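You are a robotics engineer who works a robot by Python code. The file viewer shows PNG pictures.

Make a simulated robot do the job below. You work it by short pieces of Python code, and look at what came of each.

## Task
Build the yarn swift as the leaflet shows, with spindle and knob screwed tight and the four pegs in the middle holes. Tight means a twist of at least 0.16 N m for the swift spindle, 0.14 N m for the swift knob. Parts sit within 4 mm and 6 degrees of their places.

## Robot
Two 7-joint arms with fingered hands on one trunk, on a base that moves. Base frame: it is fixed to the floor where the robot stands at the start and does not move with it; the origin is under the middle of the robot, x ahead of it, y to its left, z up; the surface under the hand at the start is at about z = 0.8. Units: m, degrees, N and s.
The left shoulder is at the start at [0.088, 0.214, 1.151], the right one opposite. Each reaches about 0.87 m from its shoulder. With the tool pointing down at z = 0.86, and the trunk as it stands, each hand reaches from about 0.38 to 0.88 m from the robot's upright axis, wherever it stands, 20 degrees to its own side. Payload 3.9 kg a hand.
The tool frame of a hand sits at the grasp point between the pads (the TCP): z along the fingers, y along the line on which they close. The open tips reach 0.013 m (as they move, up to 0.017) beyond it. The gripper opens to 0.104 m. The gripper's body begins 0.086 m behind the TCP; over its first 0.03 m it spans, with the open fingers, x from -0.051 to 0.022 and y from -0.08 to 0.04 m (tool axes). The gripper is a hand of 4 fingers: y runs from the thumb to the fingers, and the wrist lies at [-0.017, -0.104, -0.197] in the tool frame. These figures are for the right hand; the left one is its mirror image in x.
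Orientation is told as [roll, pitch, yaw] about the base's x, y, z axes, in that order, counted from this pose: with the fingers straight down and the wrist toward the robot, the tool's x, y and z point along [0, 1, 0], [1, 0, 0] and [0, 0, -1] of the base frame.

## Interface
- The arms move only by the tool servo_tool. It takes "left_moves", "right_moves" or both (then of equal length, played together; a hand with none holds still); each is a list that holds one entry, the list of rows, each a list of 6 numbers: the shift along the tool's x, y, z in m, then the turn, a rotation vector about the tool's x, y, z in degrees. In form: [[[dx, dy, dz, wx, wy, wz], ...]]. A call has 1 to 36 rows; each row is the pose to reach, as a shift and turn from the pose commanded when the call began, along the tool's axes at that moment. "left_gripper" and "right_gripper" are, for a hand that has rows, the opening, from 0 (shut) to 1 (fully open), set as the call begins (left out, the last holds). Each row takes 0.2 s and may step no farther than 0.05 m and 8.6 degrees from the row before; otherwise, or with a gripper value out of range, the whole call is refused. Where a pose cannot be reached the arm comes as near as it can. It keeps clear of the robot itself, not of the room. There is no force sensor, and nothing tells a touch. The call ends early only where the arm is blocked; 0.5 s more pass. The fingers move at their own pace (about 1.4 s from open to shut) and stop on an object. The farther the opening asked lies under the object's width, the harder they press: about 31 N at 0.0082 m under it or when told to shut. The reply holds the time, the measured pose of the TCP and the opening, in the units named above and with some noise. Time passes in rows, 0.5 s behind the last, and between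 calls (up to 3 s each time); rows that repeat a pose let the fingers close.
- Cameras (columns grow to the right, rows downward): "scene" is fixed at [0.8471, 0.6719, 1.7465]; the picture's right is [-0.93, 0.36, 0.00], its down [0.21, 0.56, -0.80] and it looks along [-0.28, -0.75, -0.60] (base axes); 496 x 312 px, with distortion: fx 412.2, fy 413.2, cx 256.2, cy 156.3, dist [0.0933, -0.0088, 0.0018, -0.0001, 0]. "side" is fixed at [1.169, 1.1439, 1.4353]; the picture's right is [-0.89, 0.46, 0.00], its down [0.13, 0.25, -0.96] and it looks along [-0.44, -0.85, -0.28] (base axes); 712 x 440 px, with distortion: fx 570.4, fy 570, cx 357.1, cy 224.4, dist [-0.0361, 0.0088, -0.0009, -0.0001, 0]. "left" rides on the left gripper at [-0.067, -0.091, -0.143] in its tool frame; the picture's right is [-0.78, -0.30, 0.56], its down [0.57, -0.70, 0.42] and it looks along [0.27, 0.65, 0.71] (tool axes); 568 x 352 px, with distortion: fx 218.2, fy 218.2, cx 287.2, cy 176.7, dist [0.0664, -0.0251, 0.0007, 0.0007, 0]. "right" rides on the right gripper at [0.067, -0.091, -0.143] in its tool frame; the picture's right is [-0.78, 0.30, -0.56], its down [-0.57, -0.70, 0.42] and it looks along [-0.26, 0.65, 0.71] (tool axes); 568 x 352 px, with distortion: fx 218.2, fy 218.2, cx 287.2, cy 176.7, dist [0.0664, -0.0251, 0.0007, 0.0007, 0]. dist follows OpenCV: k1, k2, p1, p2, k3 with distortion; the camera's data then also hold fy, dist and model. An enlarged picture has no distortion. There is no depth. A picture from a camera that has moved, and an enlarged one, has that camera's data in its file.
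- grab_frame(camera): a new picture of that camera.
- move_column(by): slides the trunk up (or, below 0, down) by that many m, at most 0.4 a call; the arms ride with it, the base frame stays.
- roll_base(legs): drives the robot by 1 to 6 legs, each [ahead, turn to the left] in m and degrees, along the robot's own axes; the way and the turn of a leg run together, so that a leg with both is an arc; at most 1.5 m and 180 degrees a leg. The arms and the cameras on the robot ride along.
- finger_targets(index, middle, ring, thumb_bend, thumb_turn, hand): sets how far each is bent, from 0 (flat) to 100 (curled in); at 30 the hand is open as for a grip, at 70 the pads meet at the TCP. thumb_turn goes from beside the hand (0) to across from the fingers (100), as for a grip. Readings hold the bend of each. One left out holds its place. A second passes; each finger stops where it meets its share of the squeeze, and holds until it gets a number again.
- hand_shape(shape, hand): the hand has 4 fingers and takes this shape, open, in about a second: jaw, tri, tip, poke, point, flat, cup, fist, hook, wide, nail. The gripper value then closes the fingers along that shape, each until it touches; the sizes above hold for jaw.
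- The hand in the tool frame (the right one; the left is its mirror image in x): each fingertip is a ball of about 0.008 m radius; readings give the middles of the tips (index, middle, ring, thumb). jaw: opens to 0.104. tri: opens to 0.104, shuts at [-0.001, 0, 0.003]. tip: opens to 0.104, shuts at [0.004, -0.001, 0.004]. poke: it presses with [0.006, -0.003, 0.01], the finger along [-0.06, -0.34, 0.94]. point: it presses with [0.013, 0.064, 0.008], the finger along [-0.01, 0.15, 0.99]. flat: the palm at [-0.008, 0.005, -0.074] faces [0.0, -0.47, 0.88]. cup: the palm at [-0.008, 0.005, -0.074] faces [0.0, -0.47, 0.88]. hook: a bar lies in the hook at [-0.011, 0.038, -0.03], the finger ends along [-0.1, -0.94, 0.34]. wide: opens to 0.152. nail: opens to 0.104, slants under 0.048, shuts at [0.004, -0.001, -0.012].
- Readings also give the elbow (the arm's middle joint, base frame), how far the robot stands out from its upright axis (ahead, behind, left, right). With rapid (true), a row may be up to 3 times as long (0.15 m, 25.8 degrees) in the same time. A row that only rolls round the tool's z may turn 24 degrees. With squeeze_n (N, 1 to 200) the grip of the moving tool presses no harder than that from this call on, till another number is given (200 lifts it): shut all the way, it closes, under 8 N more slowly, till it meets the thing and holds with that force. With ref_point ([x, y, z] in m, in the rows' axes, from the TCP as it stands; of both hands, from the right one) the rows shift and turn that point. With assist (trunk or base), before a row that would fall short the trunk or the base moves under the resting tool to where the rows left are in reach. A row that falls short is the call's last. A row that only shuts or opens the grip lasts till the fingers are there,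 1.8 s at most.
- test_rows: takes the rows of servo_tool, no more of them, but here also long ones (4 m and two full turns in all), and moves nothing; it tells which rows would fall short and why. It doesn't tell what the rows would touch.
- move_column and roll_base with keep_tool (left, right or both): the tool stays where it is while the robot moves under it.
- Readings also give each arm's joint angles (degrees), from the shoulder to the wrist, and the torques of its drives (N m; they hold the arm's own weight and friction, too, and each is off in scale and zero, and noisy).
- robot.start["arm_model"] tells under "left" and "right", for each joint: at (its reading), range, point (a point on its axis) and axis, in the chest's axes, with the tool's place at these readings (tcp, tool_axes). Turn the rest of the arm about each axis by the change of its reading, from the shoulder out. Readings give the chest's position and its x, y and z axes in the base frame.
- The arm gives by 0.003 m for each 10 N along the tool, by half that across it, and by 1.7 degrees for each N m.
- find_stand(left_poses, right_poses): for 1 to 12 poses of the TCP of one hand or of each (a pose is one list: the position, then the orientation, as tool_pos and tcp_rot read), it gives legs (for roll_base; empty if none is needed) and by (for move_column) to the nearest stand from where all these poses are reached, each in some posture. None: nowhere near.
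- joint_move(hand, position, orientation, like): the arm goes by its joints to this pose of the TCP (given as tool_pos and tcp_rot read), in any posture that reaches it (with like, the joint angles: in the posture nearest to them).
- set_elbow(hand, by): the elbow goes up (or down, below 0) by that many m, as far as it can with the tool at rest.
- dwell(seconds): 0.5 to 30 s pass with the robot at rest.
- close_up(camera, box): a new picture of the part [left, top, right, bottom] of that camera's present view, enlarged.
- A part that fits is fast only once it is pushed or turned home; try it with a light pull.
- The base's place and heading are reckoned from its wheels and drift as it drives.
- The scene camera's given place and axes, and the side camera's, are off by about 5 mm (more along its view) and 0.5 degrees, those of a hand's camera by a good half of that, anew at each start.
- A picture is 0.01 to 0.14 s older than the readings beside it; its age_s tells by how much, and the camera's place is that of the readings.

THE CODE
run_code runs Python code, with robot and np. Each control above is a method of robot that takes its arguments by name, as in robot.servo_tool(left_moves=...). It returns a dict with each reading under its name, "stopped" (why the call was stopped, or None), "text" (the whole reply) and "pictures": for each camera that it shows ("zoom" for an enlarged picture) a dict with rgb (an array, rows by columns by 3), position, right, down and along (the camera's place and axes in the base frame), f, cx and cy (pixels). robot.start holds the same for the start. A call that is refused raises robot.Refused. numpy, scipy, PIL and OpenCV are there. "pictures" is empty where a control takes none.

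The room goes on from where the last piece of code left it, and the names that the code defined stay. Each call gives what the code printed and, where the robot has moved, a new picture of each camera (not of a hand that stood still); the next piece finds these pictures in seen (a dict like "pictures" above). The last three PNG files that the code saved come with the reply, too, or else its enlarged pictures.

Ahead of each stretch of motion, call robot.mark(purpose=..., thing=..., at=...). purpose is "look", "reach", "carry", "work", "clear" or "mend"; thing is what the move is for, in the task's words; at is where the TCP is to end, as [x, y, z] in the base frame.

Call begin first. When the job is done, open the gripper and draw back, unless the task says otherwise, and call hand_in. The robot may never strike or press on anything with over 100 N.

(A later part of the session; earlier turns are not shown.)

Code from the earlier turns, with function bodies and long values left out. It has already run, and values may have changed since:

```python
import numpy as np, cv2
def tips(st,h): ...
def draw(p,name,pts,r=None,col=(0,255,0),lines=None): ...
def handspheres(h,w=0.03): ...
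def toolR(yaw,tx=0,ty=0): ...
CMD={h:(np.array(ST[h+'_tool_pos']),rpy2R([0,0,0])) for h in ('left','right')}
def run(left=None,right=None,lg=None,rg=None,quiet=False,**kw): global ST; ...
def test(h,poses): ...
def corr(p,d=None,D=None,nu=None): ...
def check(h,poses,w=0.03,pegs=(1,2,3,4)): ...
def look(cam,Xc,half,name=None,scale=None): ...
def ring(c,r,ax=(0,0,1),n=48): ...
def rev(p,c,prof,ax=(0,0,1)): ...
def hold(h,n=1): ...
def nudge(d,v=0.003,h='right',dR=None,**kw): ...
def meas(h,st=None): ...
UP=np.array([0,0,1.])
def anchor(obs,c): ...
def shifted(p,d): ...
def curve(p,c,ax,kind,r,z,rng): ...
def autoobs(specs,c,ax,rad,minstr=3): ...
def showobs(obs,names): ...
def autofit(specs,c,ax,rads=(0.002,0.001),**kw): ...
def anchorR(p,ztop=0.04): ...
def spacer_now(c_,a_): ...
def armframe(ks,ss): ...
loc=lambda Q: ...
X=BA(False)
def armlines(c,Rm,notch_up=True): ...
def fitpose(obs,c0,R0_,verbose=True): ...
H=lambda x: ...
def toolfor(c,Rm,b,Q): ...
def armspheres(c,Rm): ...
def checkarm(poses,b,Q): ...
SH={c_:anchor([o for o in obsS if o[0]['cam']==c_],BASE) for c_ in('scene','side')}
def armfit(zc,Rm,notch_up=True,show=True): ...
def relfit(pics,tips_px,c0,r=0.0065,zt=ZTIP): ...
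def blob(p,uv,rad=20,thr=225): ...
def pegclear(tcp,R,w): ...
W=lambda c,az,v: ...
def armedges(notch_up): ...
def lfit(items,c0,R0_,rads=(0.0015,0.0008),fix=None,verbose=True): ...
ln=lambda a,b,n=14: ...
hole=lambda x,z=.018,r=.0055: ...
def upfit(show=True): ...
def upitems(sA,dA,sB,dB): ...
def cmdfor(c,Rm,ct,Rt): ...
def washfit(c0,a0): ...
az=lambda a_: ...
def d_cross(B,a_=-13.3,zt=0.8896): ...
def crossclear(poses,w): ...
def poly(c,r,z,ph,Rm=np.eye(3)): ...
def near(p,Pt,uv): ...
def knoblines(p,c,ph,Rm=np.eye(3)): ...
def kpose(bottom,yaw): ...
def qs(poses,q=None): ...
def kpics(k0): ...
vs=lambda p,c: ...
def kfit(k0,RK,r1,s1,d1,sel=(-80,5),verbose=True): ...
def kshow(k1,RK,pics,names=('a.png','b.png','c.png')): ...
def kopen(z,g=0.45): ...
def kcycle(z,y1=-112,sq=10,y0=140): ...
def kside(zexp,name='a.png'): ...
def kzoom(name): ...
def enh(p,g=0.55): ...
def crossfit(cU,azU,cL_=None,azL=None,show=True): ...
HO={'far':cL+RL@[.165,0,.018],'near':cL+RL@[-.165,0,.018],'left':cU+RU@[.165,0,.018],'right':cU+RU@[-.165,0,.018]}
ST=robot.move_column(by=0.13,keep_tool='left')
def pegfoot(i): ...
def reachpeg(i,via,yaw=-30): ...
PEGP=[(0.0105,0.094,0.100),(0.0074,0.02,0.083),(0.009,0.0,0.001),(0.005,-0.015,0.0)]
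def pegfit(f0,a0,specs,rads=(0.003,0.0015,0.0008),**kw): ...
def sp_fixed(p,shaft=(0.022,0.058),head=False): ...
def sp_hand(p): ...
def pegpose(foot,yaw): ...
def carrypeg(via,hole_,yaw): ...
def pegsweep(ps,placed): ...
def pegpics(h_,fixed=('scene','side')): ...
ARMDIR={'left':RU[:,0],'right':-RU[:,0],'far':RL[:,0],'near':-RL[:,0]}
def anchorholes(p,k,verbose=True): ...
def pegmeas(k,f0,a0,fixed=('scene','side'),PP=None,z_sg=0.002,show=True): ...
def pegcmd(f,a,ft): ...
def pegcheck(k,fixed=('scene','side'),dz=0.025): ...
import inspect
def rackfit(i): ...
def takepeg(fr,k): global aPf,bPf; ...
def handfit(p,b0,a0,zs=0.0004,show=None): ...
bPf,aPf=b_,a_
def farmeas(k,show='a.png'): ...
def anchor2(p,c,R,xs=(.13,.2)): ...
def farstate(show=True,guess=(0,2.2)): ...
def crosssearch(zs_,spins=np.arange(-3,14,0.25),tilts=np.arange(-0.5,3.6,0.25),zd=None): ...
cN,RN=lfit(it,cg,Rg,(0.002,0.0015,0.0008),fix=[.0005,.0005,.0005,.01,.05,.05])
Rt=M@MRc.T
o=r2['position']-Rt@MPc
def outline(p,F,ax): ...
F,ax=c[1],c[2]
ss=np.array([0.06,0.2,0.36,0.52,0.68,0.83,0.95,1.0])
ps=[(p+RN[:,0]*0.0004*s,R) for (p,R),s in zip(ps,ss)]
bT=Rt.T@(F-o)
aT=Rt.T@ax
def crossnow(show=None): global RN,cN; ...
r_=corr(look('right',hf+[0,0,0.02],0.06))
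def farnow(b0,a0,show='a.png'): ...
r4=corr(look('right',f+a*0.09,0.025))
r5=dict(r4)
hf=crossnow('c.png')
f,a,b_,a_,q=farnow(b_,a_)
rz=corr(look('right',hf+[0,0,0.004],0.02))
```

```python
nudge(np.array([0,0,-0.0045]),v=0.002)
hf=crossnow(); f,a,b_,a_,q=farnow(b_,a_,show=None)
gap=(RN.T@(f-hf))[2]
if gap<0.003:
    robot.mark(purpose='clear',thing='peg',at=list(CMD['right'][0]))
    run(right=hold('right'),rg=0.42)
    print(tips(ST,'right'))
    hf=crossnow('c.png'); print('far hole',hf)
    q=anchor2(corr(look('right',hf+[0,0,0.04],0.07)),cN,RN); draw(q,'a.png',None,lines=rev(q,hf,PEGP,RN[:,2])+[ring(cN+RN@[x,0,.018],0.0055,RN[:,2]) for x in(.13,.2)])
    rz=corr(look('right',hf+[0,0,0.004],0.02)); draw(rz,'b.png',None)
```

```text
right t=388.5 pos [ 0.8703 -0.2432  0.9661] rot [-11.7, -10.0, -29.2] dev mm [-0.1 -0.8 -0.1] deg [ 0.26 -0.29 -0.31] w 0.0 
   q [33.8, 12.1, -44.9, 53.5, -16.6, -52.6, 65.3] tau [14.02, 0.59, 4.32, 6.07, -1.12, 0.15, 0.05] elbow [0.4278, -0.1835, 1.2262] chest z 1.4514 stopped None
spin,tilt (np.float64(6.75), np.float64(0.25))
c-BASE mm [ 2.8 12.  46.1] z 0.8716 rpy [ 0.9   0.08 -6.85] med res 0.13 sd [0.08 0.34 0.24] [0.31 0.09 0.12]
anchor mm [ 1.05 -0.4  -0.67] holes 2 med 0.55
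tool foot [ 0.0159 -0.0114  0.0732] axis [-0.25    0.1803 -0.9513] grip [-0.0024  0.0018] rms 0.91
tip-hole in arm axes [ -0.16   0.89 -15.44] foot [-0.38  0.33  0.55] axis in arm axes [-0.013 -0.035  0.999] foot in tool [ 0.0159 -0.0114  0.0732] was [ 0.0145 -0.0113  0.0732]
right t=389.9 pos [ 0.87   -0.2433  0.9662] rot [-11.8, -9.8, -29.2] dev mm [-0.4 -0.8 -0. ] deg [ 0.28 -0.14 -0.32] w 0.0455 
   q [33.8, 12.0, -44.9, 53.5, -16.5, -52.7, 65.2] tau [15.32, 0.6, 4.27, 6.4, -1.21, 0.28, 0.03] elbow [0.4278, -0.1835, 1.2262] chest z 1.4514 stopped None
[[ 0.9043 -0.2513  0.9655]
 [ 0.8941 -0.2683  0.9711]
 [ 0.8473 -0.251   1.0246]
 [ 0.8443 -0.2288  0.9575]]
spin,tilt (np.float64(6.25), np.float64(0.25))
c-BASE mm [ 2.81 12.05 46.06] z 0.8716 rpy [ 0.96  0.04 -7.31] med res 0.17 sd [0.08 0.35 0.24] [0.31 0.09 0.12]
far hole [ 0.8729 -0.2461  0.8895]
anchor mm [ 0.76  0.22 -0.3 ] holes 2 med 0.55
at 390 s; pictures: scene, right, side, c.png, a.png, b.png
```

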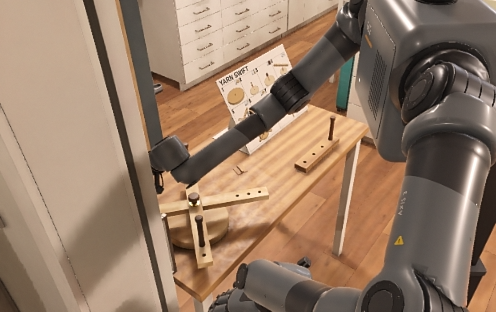

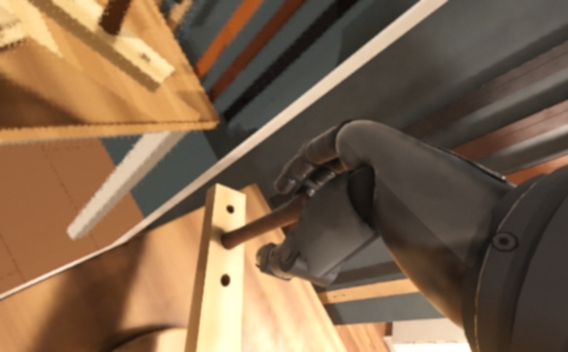

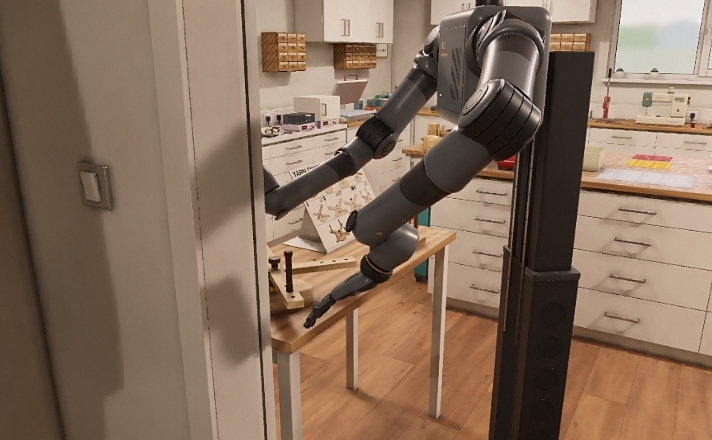

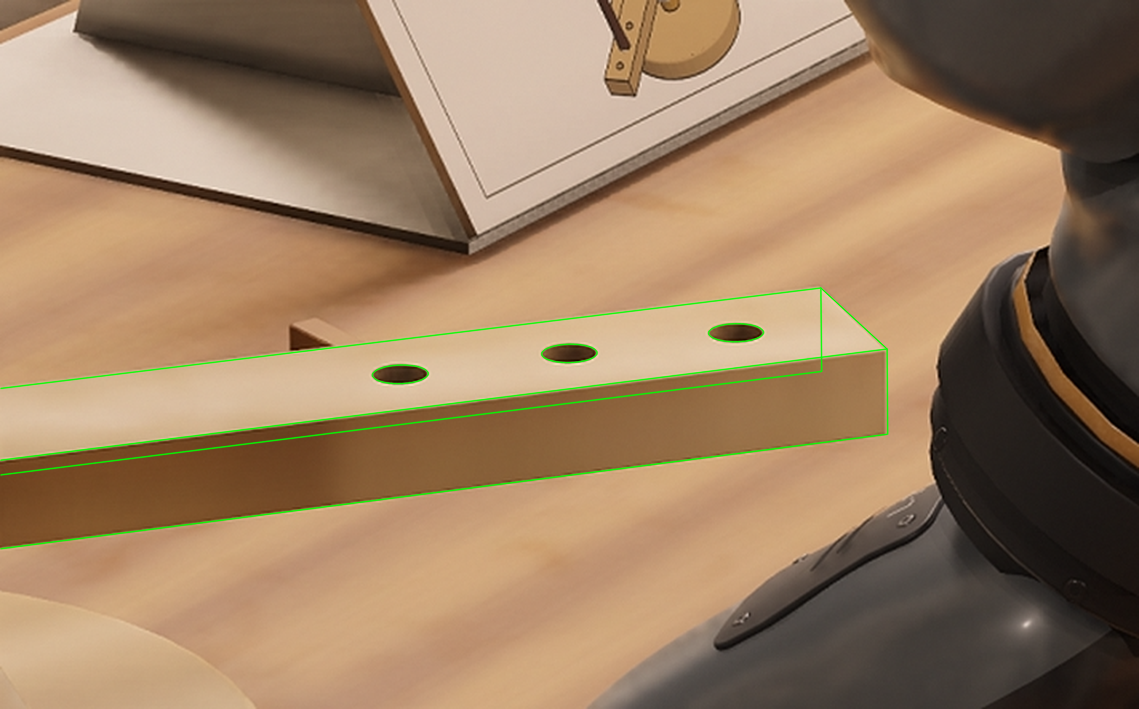

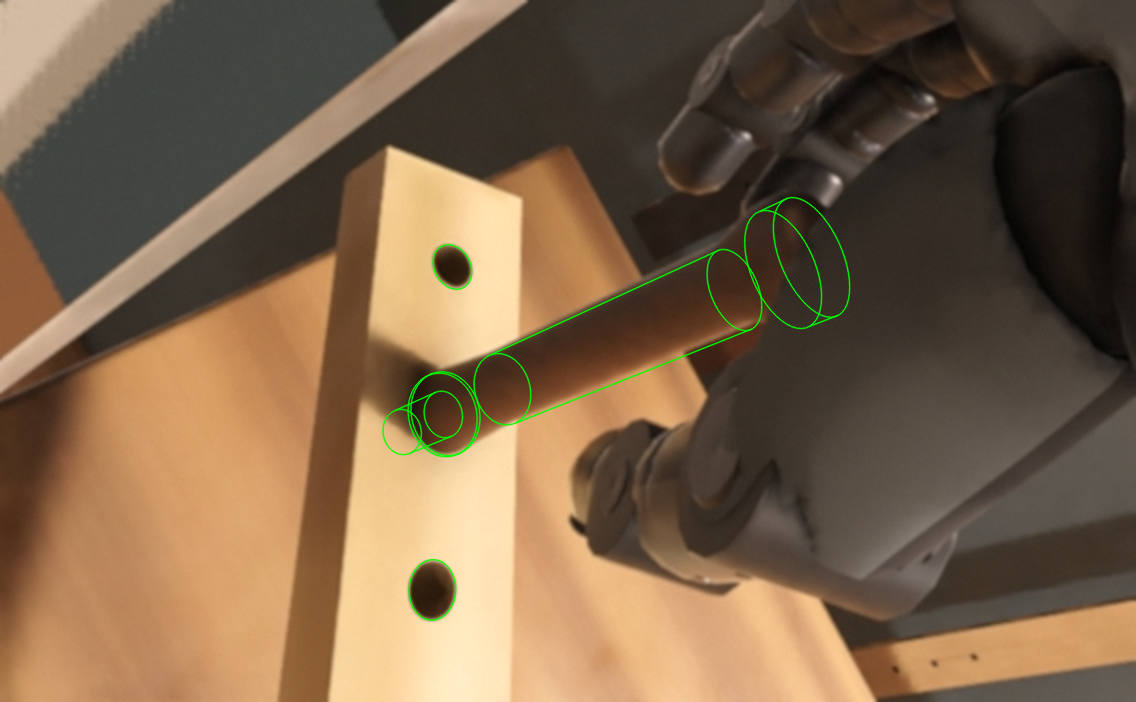

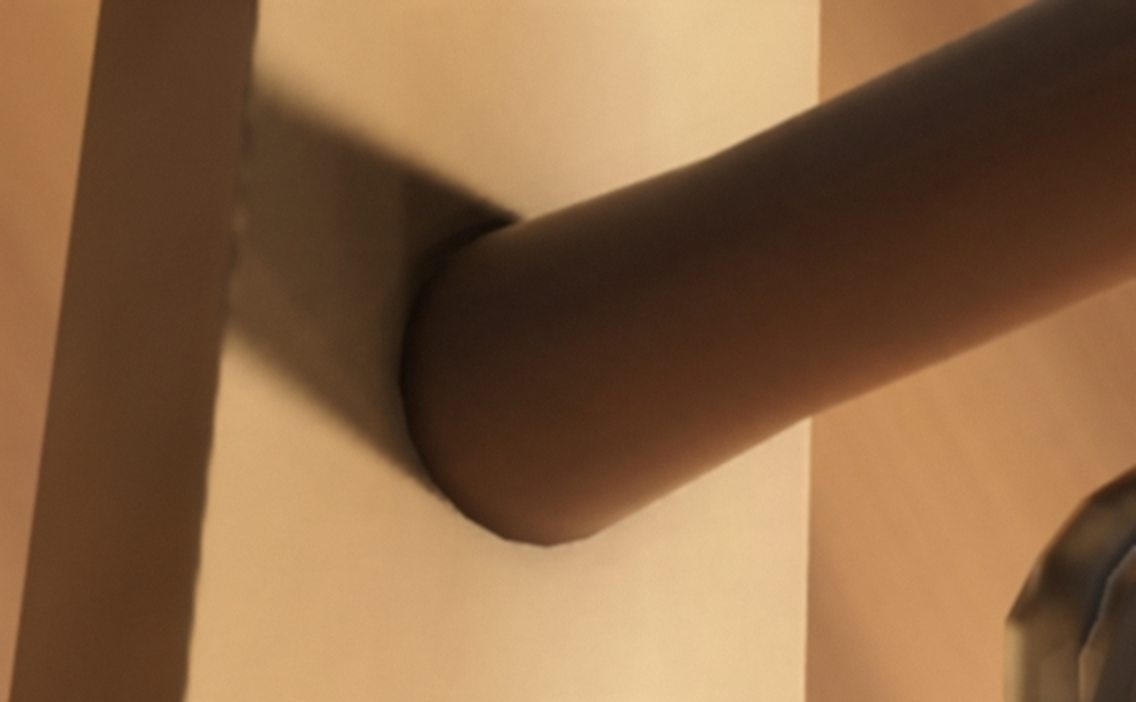

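```python
def setholes():
    ex=RN[:,0].copy(); ex[2]=0; ex/=np.linalg.norm(ex); ey=np.cross(UP,ex)
    HO['far']=cN+RN@[.165,0,.018]; HO['near']=cN+RN@[-.165,0,.018]; c=np.r_[cN[:2],0.8895]
    HO['left']=c+0.165*ey; HO['right']=c-0.165*ey
    ARMDIR.update(far=ex,near=-ex,left=ey,right=-ey)
print({k_:v for k_,v in ARMDIR.items()}); setholes(); print(HO)
pc,Rc=CMD['right']
via=[(pc+[0,0,0.038],Rc,0.014),(pc+[-0.002,0,0.074],Rc,0.02),(np.array([0.74,-0.275,1.05]),toolR(-30,-1.5),0.04),(np.array([0.56,-0.33,1.04]),toolR(-30,-1.5),0.046),(np.array([0.31,-0.40,1.0]),toolR(-30,-1.5),0.046)]
X['peg4'][:2]+=[0.0003,0.0005]
ps,tp_,Rp=reachpeg(4,via,yaw=-30)
check('right',ps[:-7],0.045,(4,)); Q=qs(ps); print(Q[::4].round(0),Q[-1].round()); test('right',ps)
def handvspegs(ps,placed,w=0.045):
    out={}
    for k_ in placed:
        d=[]
        for p,R in ps:
            H=handspheres('right',w); W=H[:,:3]@R.T+p; z=np.clip(W[:,2],0.89,0.9915-0.0)
            d.append((np.hypot(np.clip(np.linalg.norm(W[:,:2]-HO[k_][:2],axis=1)-0.0105,0,9),W[:,2]-z)-H[:,3]).min())
        out[k_]=(np.round(min(d),3),int(np.argmin(d)))
    print(out)
handvspegs(ps,['left','right','far'])
for p,R in ps[:9]:
    T=p+np.array(ST['right_fingertips'])@R.T
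    print(p.round(3), (np.linalg.norm(T[:,:2]-HO['far'][:2],axis=1)).round(3), (T[:,2]-0.008-0.992).round(3))
```

```text
{'left': array([ 0.2489,  0.9685, -0.0004]), 'right': array([-0.2489, -0.9685,  0.0004]), 'far': array([ 0.9687, -0.2481,  0.0004]), 'near': array([-0.9687,  0.2481, -0.0004])}
{'far': array([ 0.8729, -0.2461,  0.8895]), 'near': array([ 0.5456, -0.204 ,  0.8897]), 'left': array([ 0.7303, -0.0611,  0.8895]), 'right': array([ 0.6883, -0.3884,  0.8895])}
rows 24 min clearance leaflet/pegs/wardrobe [0.166 0.03  0.057] at rows [16 23  0] ik err 0.0002 q end [-51.  16.  45. 102.  81. -55. -59.]
[[ 34.  12. -45.  54. -16. -53.  64.   0.]
 [ 33.  16. -42.  68. -12. -62.  57.   0.]
 [ 10.  31. -29. 103.   4. -68.  48.   0.]
 [-22.  45. -14. 124.   9. -56.  44.   0.]
 [-56.  49.   4. 126.  18. -30.  34.   0.]
 [-57.  20.  32. 118.  67. -44. -36.   0.]
 [-49.  16.  47.  98.  81. -56. -62.   0.]
 [-42.  14.  49.  89.  79. -57. -69.   0.]] [-40.  14.  50.  87.  78. -58. -71.   0.]
every row is in reach
right fingertips at the last pose, as now bent (base frame): [[0.152, -0.457, 0.895], [0.141, -0.475, 0.895], [0.097, -0.472, 0.953], [0.093, -0.435, 0.894]]
{'left': (np.float64(0.097), 0), 'right': (np.float64(0.056), 10), 'far': (np.float64(0.006), 0)}
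[ 0.87  -0.242  0.97 ] [0.032 0.03  0.026 0.034] [-0.031 -0.025  0.028 -0.039]
[ 0.87  -0.242  0.98 ] [0.032 0.03  0.026 0.034] [-0.021 -0.015  0.039 -0.029]
[ 0.87  -0.242  0.994] [0.032 0.03  0.026 0.034] [-0.007 -0.001  0.053 -0.015]
[ 0.87  -0.242  1.01 ] [0.031 0.03  0.026 0.034] [0.009 0.015 0.069 0.001]
[ 0.867 -0.243  1.028] [0.029 0.029 0.029 0.036] [0.027 0.033 0.087 0.019]
[ 0.849 -0.247  1.04 ] [0.014 0.027 0.048 0.052] [0.039 0.044 0.098 0.032]
[ 0.814 -0.256  1.044] [0.031 0.05  0.085 0.085] [0.042 0.046 0.102 0.038]
[ 0.776 -0.266  1.047] [0.069 0.086 0.125 0.124] [0.045 0.047 0.104 0.042]
[ 0.736 -0.277  1.049] [0.11  0.126 0.167 0.164] [0.045 0.047 0.104 0.044]
at 390 s; pictures: scene, side
```

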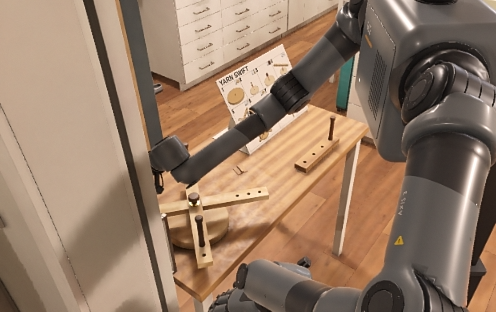

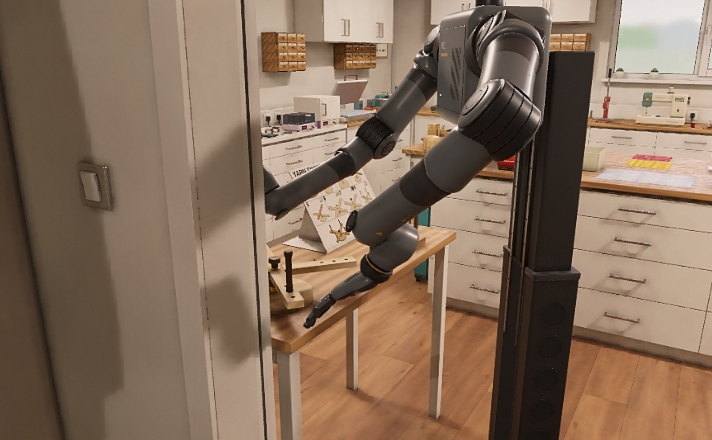

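```python
robot.mark(purpose='reach',thing='peg',at=list(tp_))
run(right=ps,squeeze_n=18)
f4=rackfit(4)
hf=crossnow('c.png'); setholes(); print(HO)
```

```text
right t=396.8 pos [ 0.1193 -0.4509  0.8978] rot [0.2, -1.3, -30.0] dev mm [-0.8  0.5 -0.3] deg [0.22 0.05 0.03] w 0.044 
   q [-47.7, 21.1, 39.7, 86.7, 88.6, -48.3, -69.8] tau [-7.08, 8.29, 6.83, 4.78, -0.2, 0.37, 0.09] elbow [0.0254, -0.1052, 1.2693] chest z 1.4518 stopped None
fit [ 0.1178 -0.452   0.8219] axis [-0.0018  0.0111  0.9999] tilt 0.6 dr -0.01 rms 1.72 sd mm [0.09 0.14 0.15] deg [0.2 0.3]
fit [ 0.1177 -0.4518  0.822 ] axis [0.0021 0.0078 1.    ] tilt 0.5 dr -0.01 rms 0.87 sd mm [0.08 0.13 0.15] deg [0.2 0.3]
fit [ 0.1176 -0.4517  0.8218] axis [0.0042 0.0063 1.    ] tilt 0.4 dr -0.01 rms 0.58 sd mm [0.09 0.14 0.16] deg [0.2 0.3]
[ 0.1176 -0.4517  0.8218] [0.0042 0.0063 1.    ] in tool [-0.0011 -0.0012  0.0039] want [-0.0012 -0.0016  0.0035]
spin,tilt (np.float64(6.25), np.float64(0.25))
c-BASE mm [ 2.92 12.28 46.29] z 0.8718 rpy [ 0.97  0.01 -7.28] med res 0.16 sd [0.08 0.35 0.24] [0.31 0.09 0.12]
{'far': array([ 0.8731, -0.2457,  0.8898]), 'near': array([ 0.5457, -0.2039,  0.8898]), 'left': array([ 0.7303, -0.0609,  0.8895]), 'right': array([ 0.6885, -0.3882,  0.8895])}
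at 397 s; pictures: scene, right, side, a.png, b.png, c.png
```

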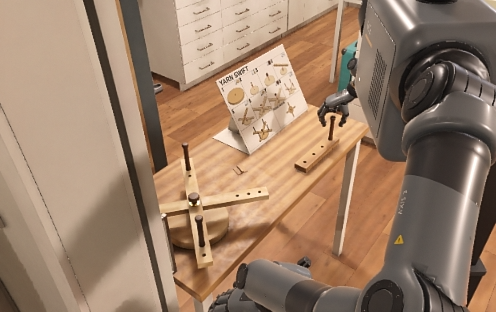

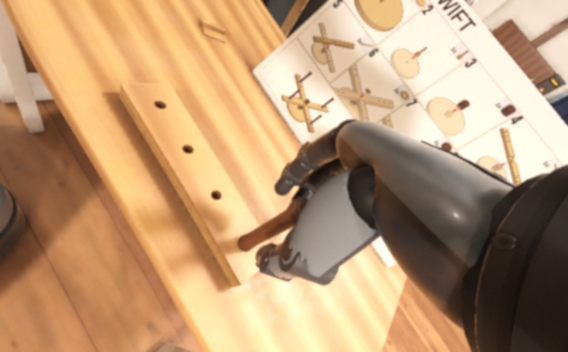

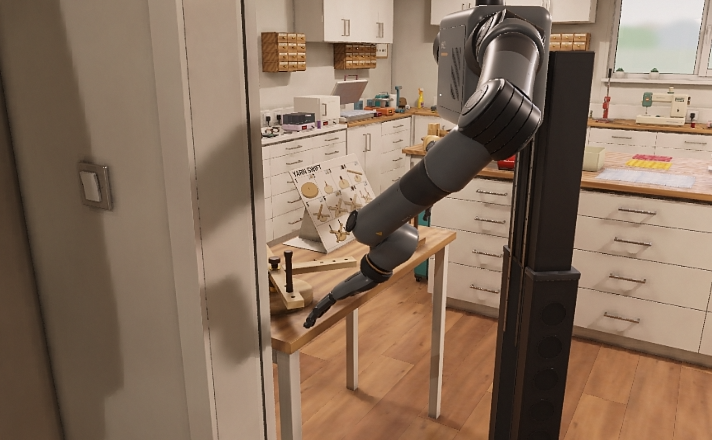

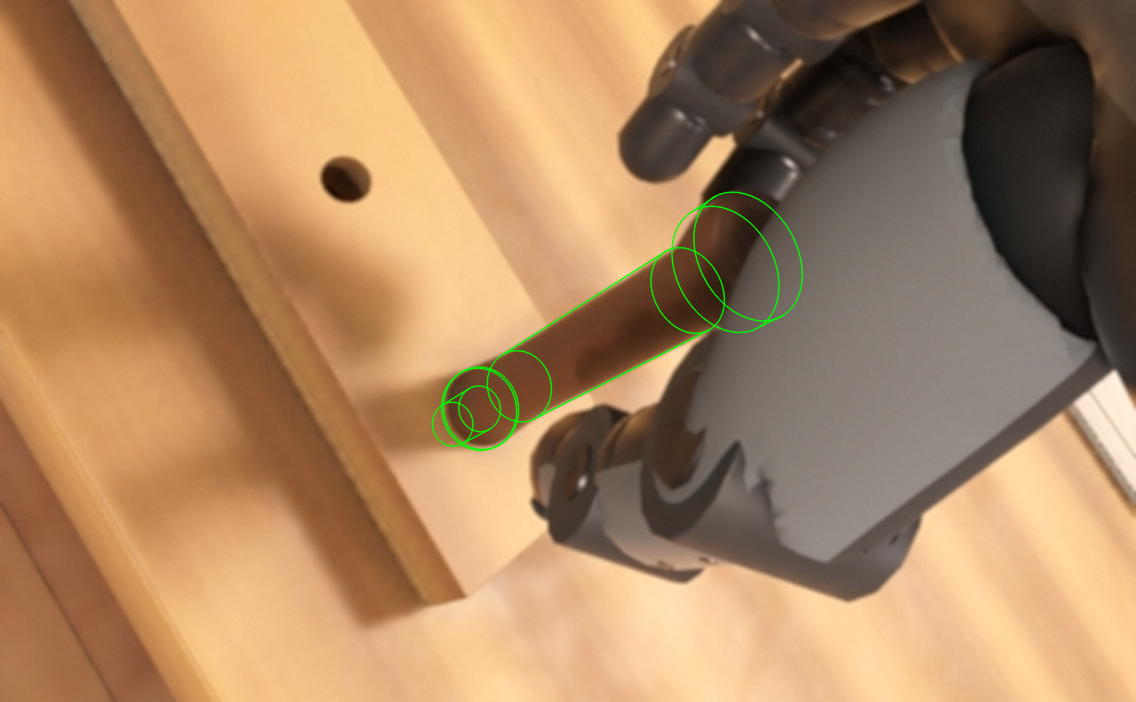

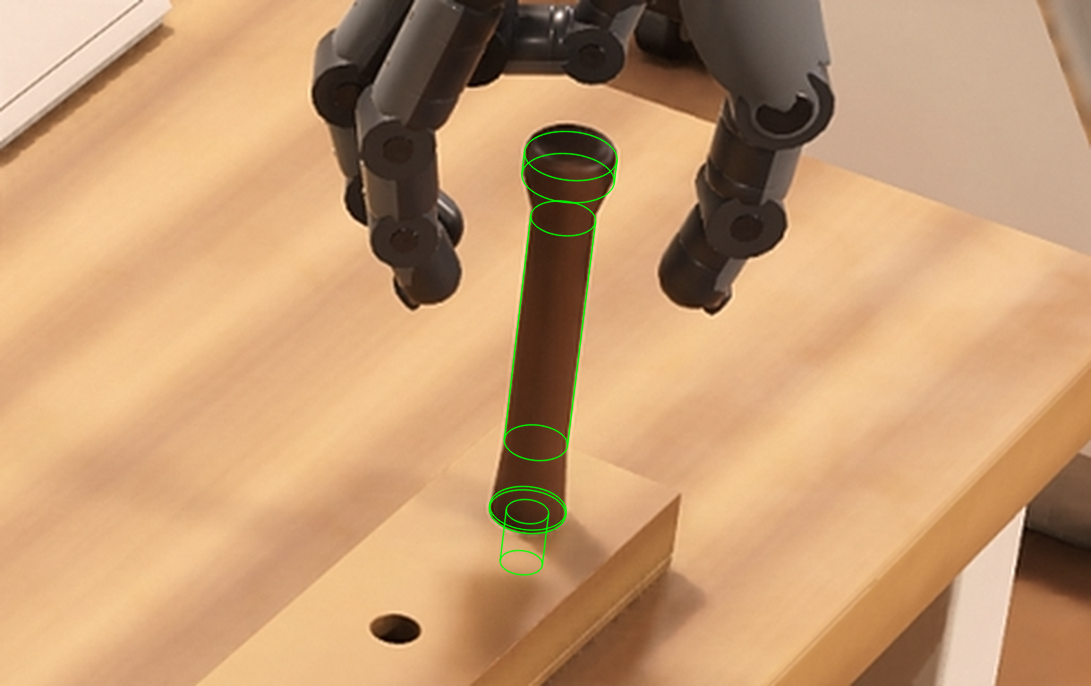

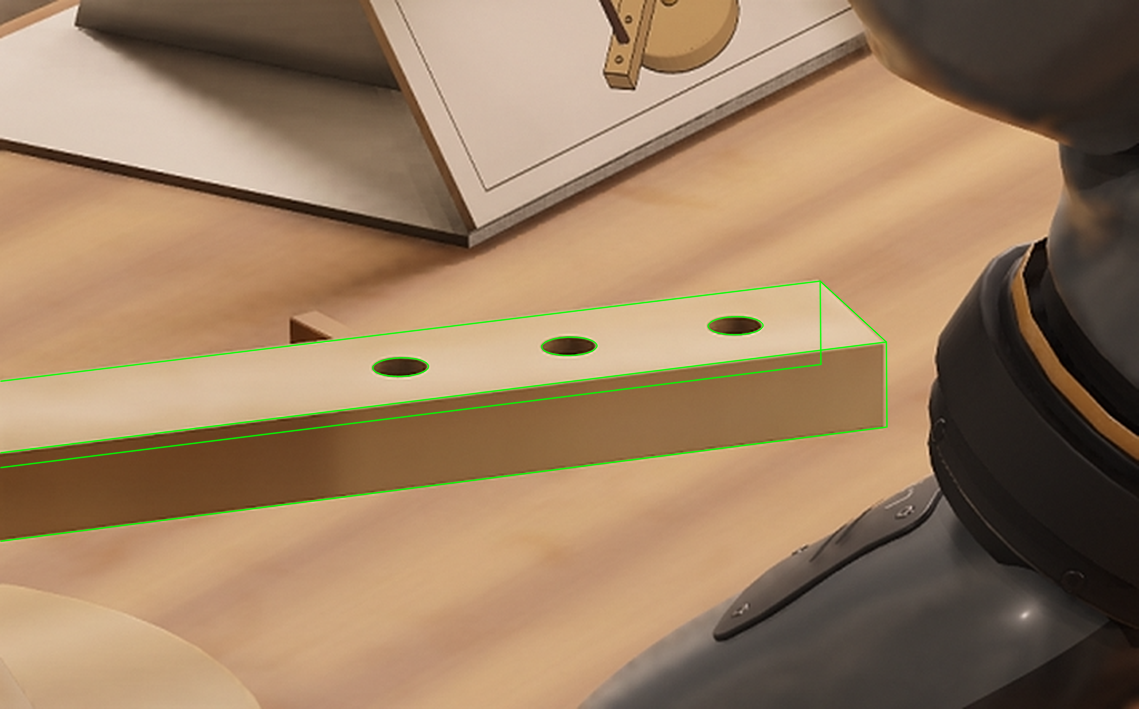

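```python
exec(inspect.getsource(takepeg).replace("run(right=hold('right'),rg=0,squeeze_n=18)","run(right=hold('right'),rg=0.035,squeeze_n=18)"))
k='near'
takepeg(f4,k)
```

```text
right t=398.7 pos [ 0.1193 -0.4508  0.8979] rot [0.2, -1.3, -30.0] dev mm [-0.8  0.6 -0.2] deg [0.22 0.05 0.04] w 0.0059 
   q [-47.7, 21.1, 39.7, 86.7, 88.5, -48.3, -69.7] tau [-6.51, 8.98, 7.09, 3.94, 0.03, 0.21, 0.06] elbow [0.0253, -0.1056, 1.2695] chest z 1.4518 stopped None
[[0.0079, 0.0082, 0.0034], [-0.0108, 0.0089, 0.0038], [-0.0309, -0.0064, -0.056], [-0.0003, -0.0125, 0.0032]] [69.0, 69.0, 96.0, 66.0, 100.0]
right t=400.4 pos [ 0.119  -0.4499  0.9406] rot [0.2, -1.3, -30.0] dev mm [-1.2  1.4  0.5] deg [ 0.21  0.07 -0.02] w 0.005 
   q [-52.8, 20.9, 41.4, 95.2, 87.8, -49.7, -63.8] tau [-7.23, 8.74, 7.39, 4.62, -0.05, 0.27, 0.06] elbow [0.012, -0.0942, 1.2908] chest z 1.4518 stopped None
fit [ 0.1167 -0.4505  0.8639] axis [ 0.002  -0.0033  1.    ] tilt 0.2 dr -0.02 rms 1.09 sd mm [0.05 0.09 0.13] deg [0.1 0.2]
fit [ 0.1167 -0.4505  0.8639] axis [0.0035 0.0003 1.    ] tilt 0.2 dr -0.02 rms 0.91 sd mm [0.06 0.09 0.12] deg [0.1 0.2]
fit [ 0.1166 -0.4506  0.8638] axis [0.0049 0.0016 1.    ] tilt 0.3 dr -0.02 rms 0.88 sd mm [0.06 0.09 0.12] deg [0.1 0.2]
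old [-0.0019 -0.0028  0.076 ] [ 0.0029  0.0235 -0.9997] new [-0.0019 -0.0035  0.0767] [ 0.0064  0.0268 -0.9996] [[0.0079, 0.0082, 0.0034], [-0.0108, 0.0089, 0.0038], [-0.0294, -0.0051, -0.0642], [-0.0002, -0.0141, 0.0035]] [69.0, 69.0, 100.0, 66.0, 100.0]
at 400 s; pictures: scene, right, side, a.png, b.png
```

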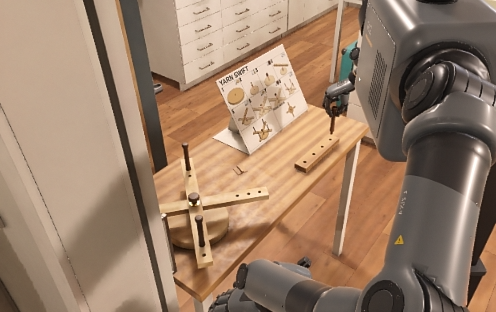

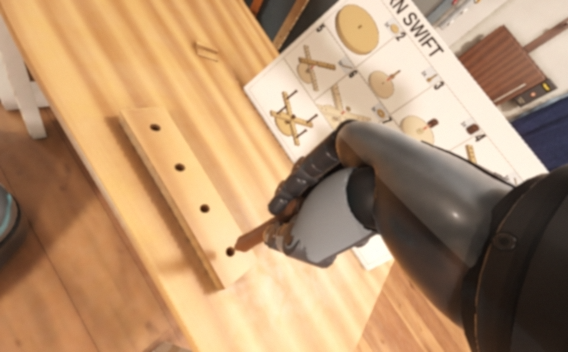

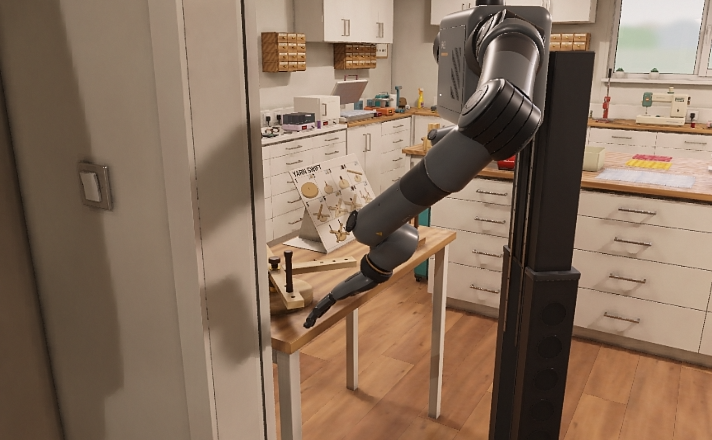

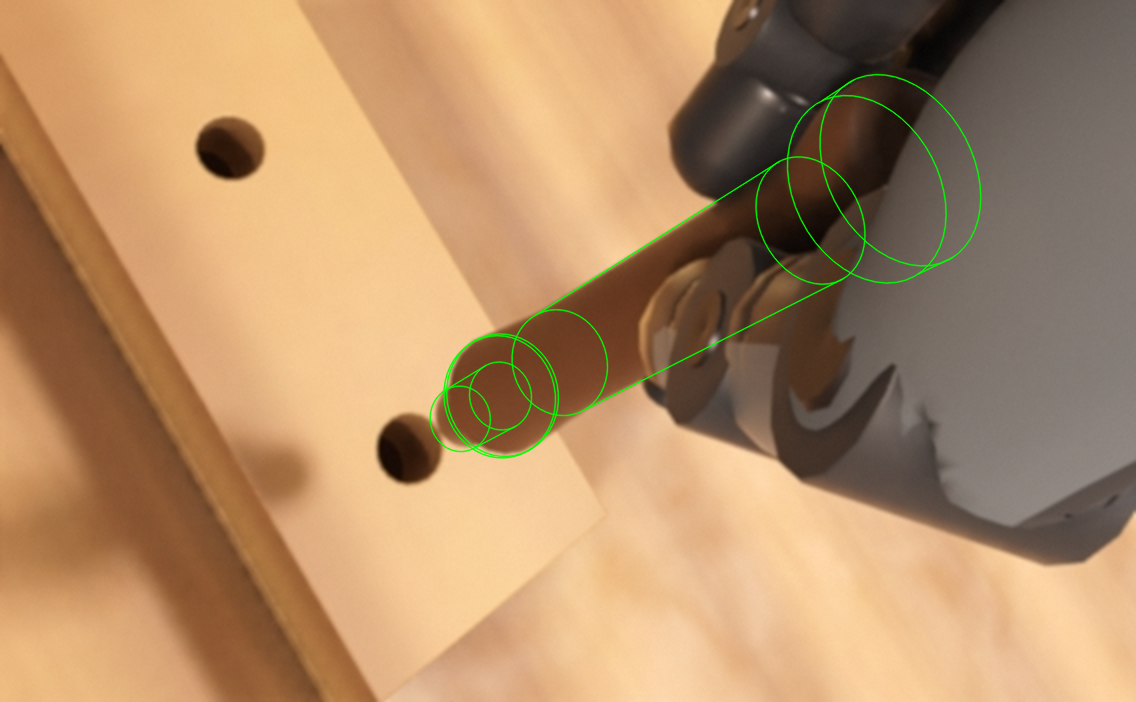

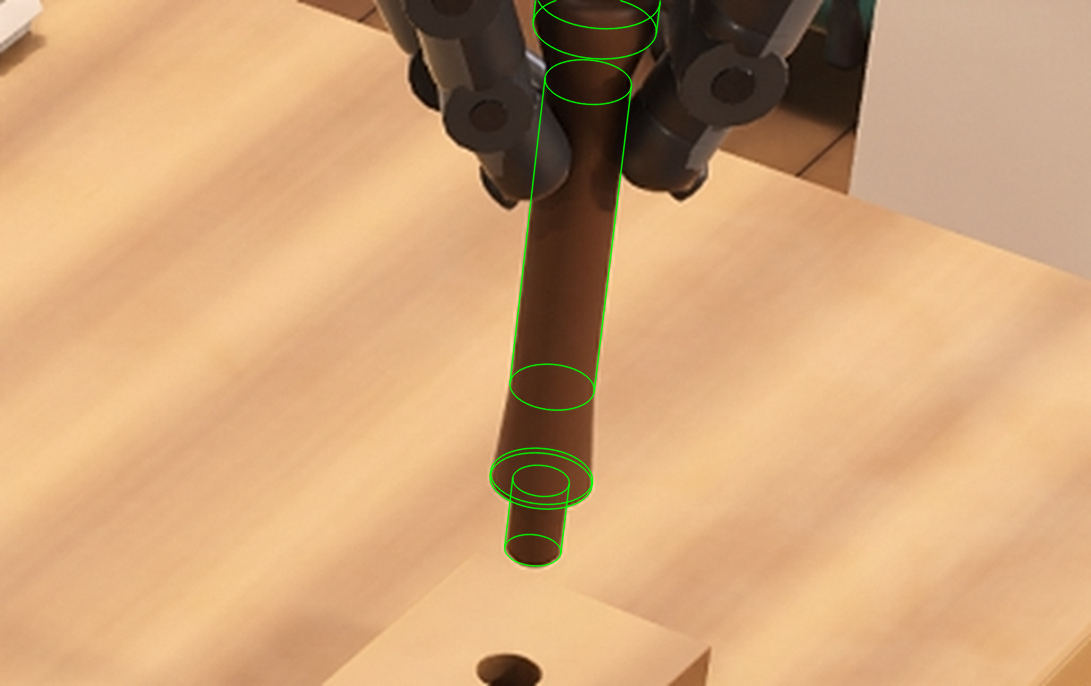

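```python
bPf=np.r_[bPf[:2]+[0.0003,0.0002],0.0763]
for yaw in (-30,-15):
    ps=carrypeg([(*pegpose([0.22,-0.405,0.895],-30),0.025),(*pegpose([0.43,-0.275,0.945],yaw),0.042)],HO[k],yaw)
    check('right',ps,0.03,(4,)); pegsweep(ps,['left','right','far']); handvspegs(ps,['left','right','far'],0.045); print(qs(ps)[::4].round(),qs(ps)[-1].round()); test('right',ps)
```

```text
rows 19 min clearance leaflet/pegs/wardrobe [0.199 0.009 0.317] at rows [ 0  0 17] ik err 0.0002 q end [-36.  -2. -18. 123. -18. -53.  16.]
{'knob': np.float64(0.139), 'left': np.float64(0.214), 'right': np.float64(0.213), 'far': np.float64(0.31), 'tip over arms': [36.0, 34.0, 29.0, 21.0, 13.0, 8.0, 6.0]}
{'left': (np.float64(0.189), 18), 'right': (np.float64(0.16), 18), 'far': (np.float64(0.263), 18)}
[[-51.  19.  42.  96.  85. -51. -63.   0.]
 [-49.   7.  40. 115.  66. -55. -49.   0.]
 [-48.  -9.  23. 134.  35. -58. -32.   0.]
 [-44. -11.  -7. 135.  -3. -56.  -7.   0.]
 [-36.  -5. -18. 124. -18. -53.  12.   0.]] [-36.  -2. -18. 123. -18. -53.  16.   0.]
every row is in reach
right fingertips at the last pose, as now bent (base frame): [[0.56, -0.201, 0.984], [0.55, -0.218, 0.984], [0.527, -0.227, 1.051], [0.536, -0.197, 0.984]]
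rows 19 min clearance leaflet/pegs/wardrobe [0.199 0.009 0.308] at rows [ 0  0 17] ik err 0.0001 q end [-35.  -1. -14. 126.  -1. -55.  -6.]
{'knob': np.float64(0.139), 'left': np.float64(0.214), 'right': np.float64(0.213), 'far': np.float64(0.31), 'tip over arms': [36.0, 34.0, 29.0, 21.0, 13.0, 8.0, 6.0]}
{'left': (np.float64(0.179), 18), 'right': (np.float64(0.157), 18), 'far': (np.float64(0.263), 18)}
[[-51.  19.  42.  96.  85. -51. -63.   0.]
 [-49.   7.  40. 115.  66. -55. -49.   0.]
 [-47.  -4.  25. 133.  43. -61. -39.   0.]
 [-41.  -7.  -1. 136.  13. -62. -24.   0.]
 [-35.  -4. -13. 127.  -1. -56.  -9.   0.]] [-35.  -1. -14. 126.  -1. -55.  -6.   0.]
every row is in reach
right fingertips at the last pose, as now bent (base frame): [[0.559, -0.198, 0.984], [0.554, -0.216, 0.984], [0.533, -0.231, 1.051], [0.534, -0.199, 0.984]]
at 400 s; pictures: scene, side
```

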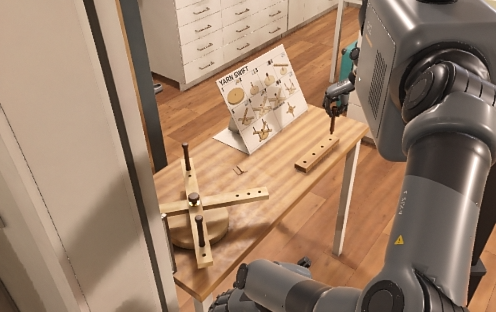

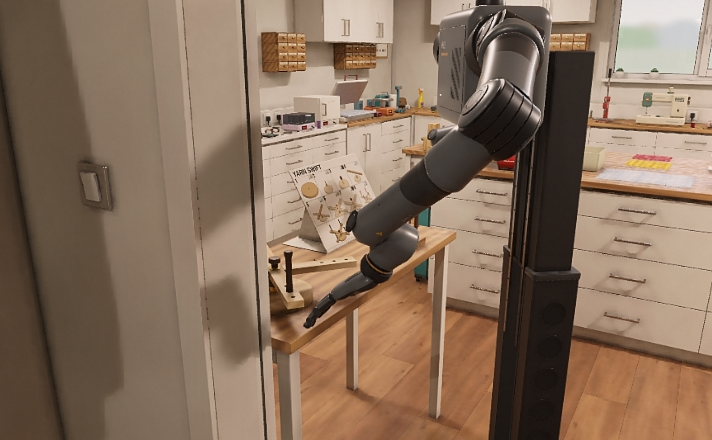

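```python
yaw=-30
ps=carrypeg([(*pegpose([0.22,-0.415,0.895],-30),0.025),(*pegpose([0.44,-0.30,0.945],yaw),0.042)],HO[k],yaw)
robot.mark(purpose='carry',thing='peg',at=list(pegpose(HO[k],yaw)[0]))
run(right=ps); print(ST['right_fingertips'])
p_,R_=meas('right'); f0=p_+R_@bPf; a0=R_@aPf; print('predicted',(f0-HO[k])*1000,a0)
f,a=pegmeas(k,f0,a0,fixed=('scene','side'))
```

```text
right t=404.9 pos [ 0.5472 -0.2038  0.9871] rot [0.4, -1.5, -30.1] dev mm [-0.2 -0.2 -0.6] deg [-0.01 -0.04 -0.03] w 0.005 
   q [-33.5, 12.0, -22.9, 123.2, -18.5, -53.7, 31.2] tau [0.83, -0.39, 1.3, 8.67, -1.11, 0.77, 0.1] elbow [0.108, -0.0754, 1.2025] chest z 1.4516 stopped None
[[0.0079, 0.0082, 0.0034], [-0.0108, 0.0089, 0.0038], [-0.0298, -0.0055, -0.0628], [-0.0002, -0.0141, 0.0035]]
predicted [-0.1399 -0.2318 20.9315] [-0.0006  0.0002  1.    ]
right anchor mm [ 0.4  -0.37  0.24] holes 2 med 0.64
fit [ 0.5453 -0.2043  0.9107] axis [ 0.0035 -0.0041  1.    ] tilt 0.3 dr -0.01 rms 0.95 sd mm [0.03 0.07 0.06] deg [0.1 0.2]
fit [ 0.5453 -0.2043  0.9107] axis [ 0.0035 -0.0041  1.    ] tilt 0.3 dr -0.01 rms 0.84 sd mm [0.03 0.07 0.06] deg [0.1 0.2]
fit [ 0.5453 -0.2043  0.9107] axis [ 0.0035 -0.005   1.    ] tilt 0.3 dr -0.02 rms 0.67 sd mm [0.03 0.07 0.06] deg [0.1 0.2]
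foot-hole [-0.4  -0.42 20.85] tip-hole [-0.46 -0.34  4.85] axis [ 0.004 -0.005  1.   ]
at 405 s; pictures: scene, right, side, a.png, b.png, c.png
```

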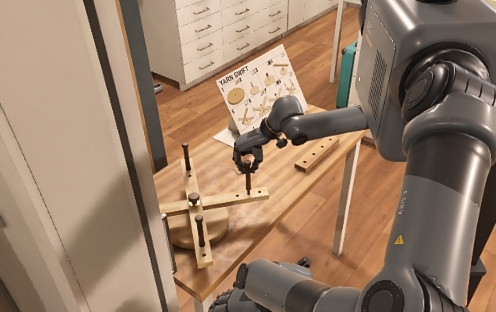

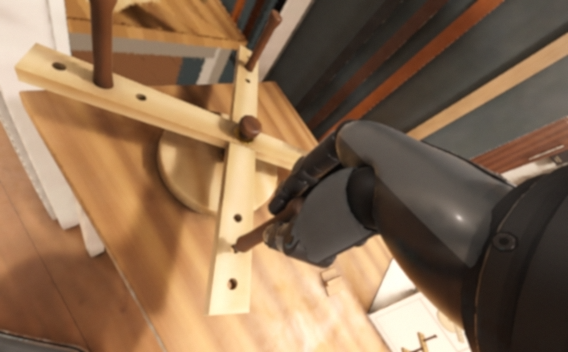

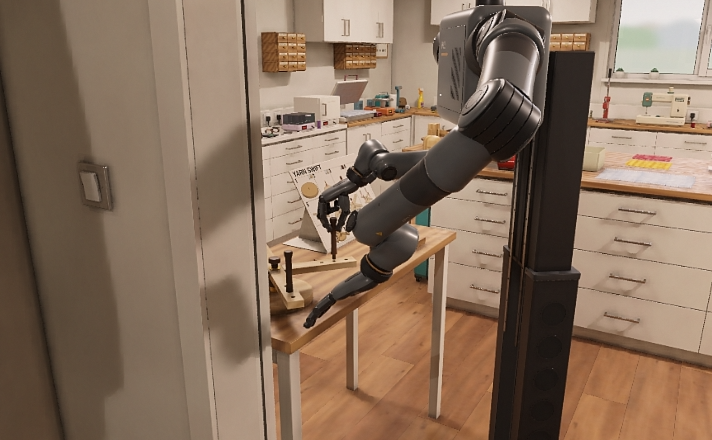

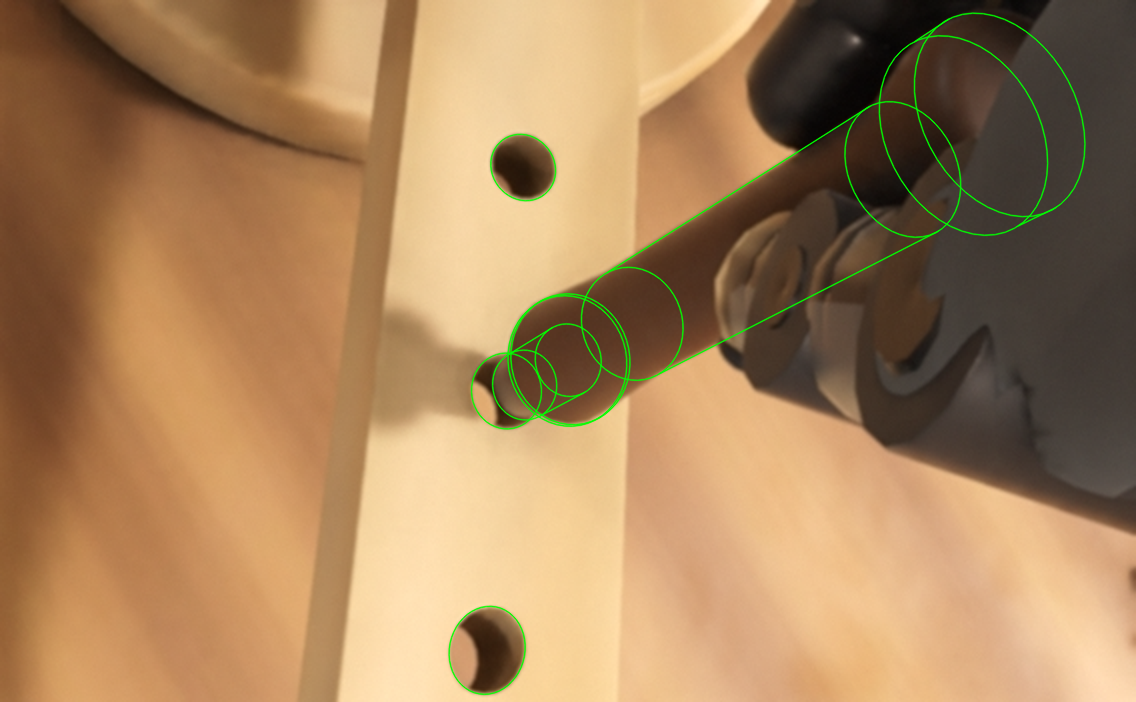

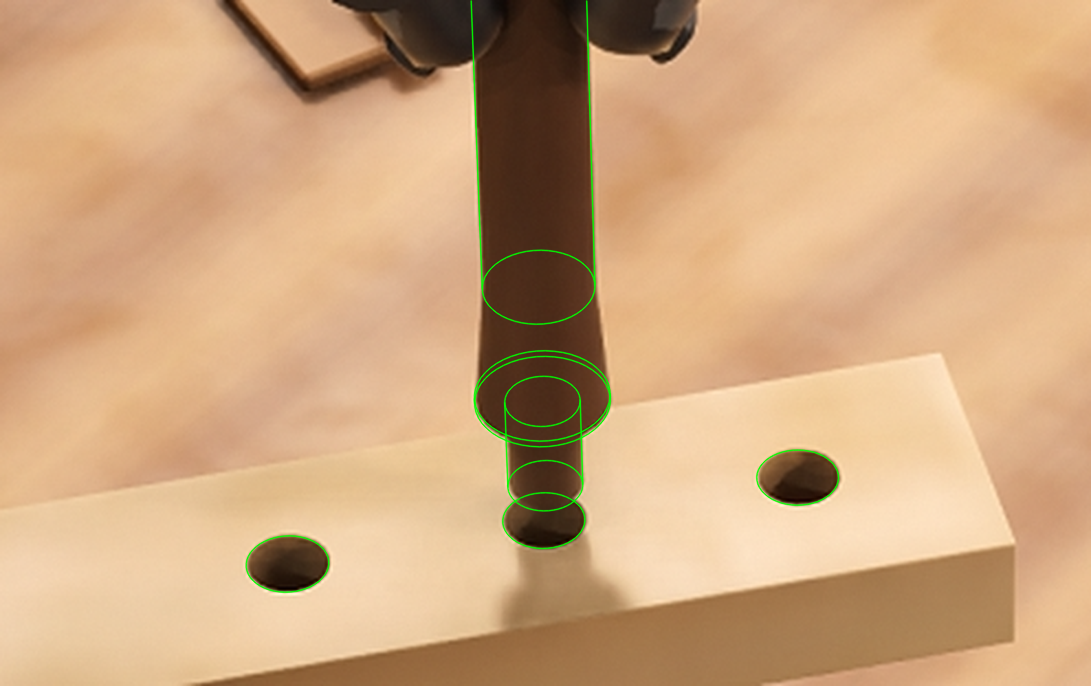

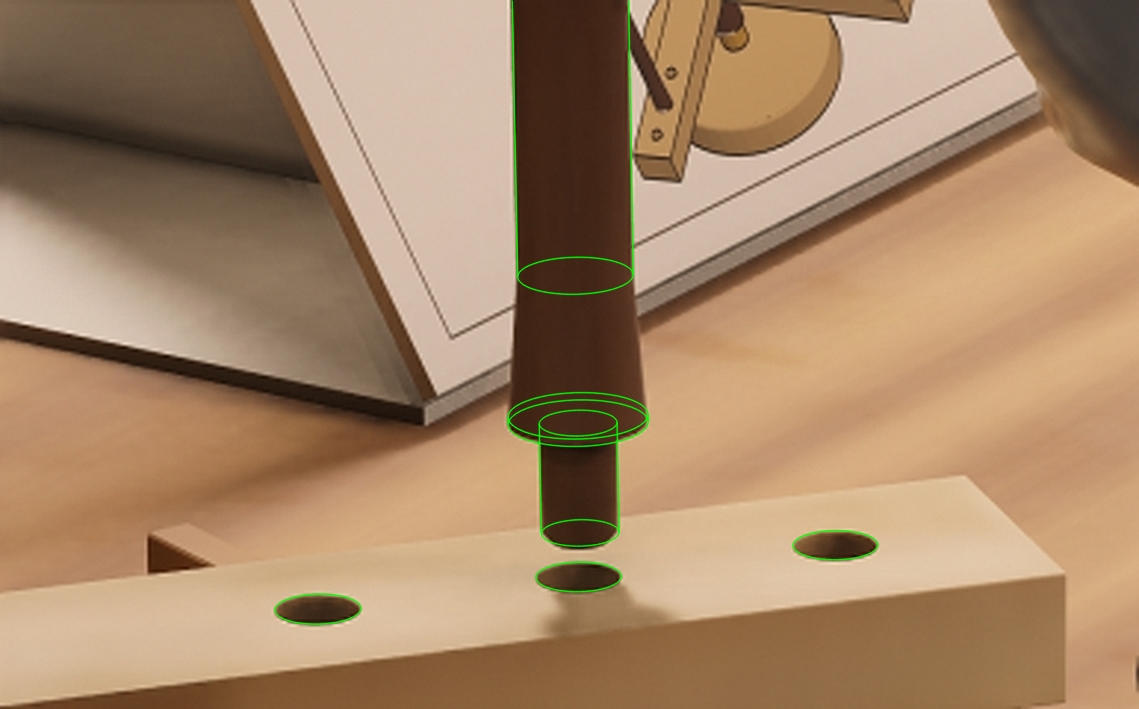

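```python
s0=ST
nudge([0.0001,0.0003,-0.0098],v=0.0025)
print(ST['right_fingertips'])
PP=pegcheck(k,dz=0.015)
```

```text
right t=406.4 pos [ 0.5476 -0.2043  0.9775] rot [0.4, -1.7, -30.2] dev mm [ 0.1 -1.1 -0.4] deg [-0.06 -0.1  -0.14] w 0.0053 
   q [-33.3, 11.6, -22.8, 121.2, -19.0, -52.1, 31.6] tau [1.45, -0.4, 1.02, 8.82, -1.15, 0.68, 0.02] elbow [0.1114, -0.0716, 1.2003] chest z 1.4516 stopped None
[[0.0079, 0.0082, 0.0034], [-0.0108, 0.0089, 0.0038], [-0.0303, -0.0066, -0.0616], [-0.0017, -0.0142, 0.0024]]
at 406 s; pictures: scene, right, side, a.png, b.png, c.png
```

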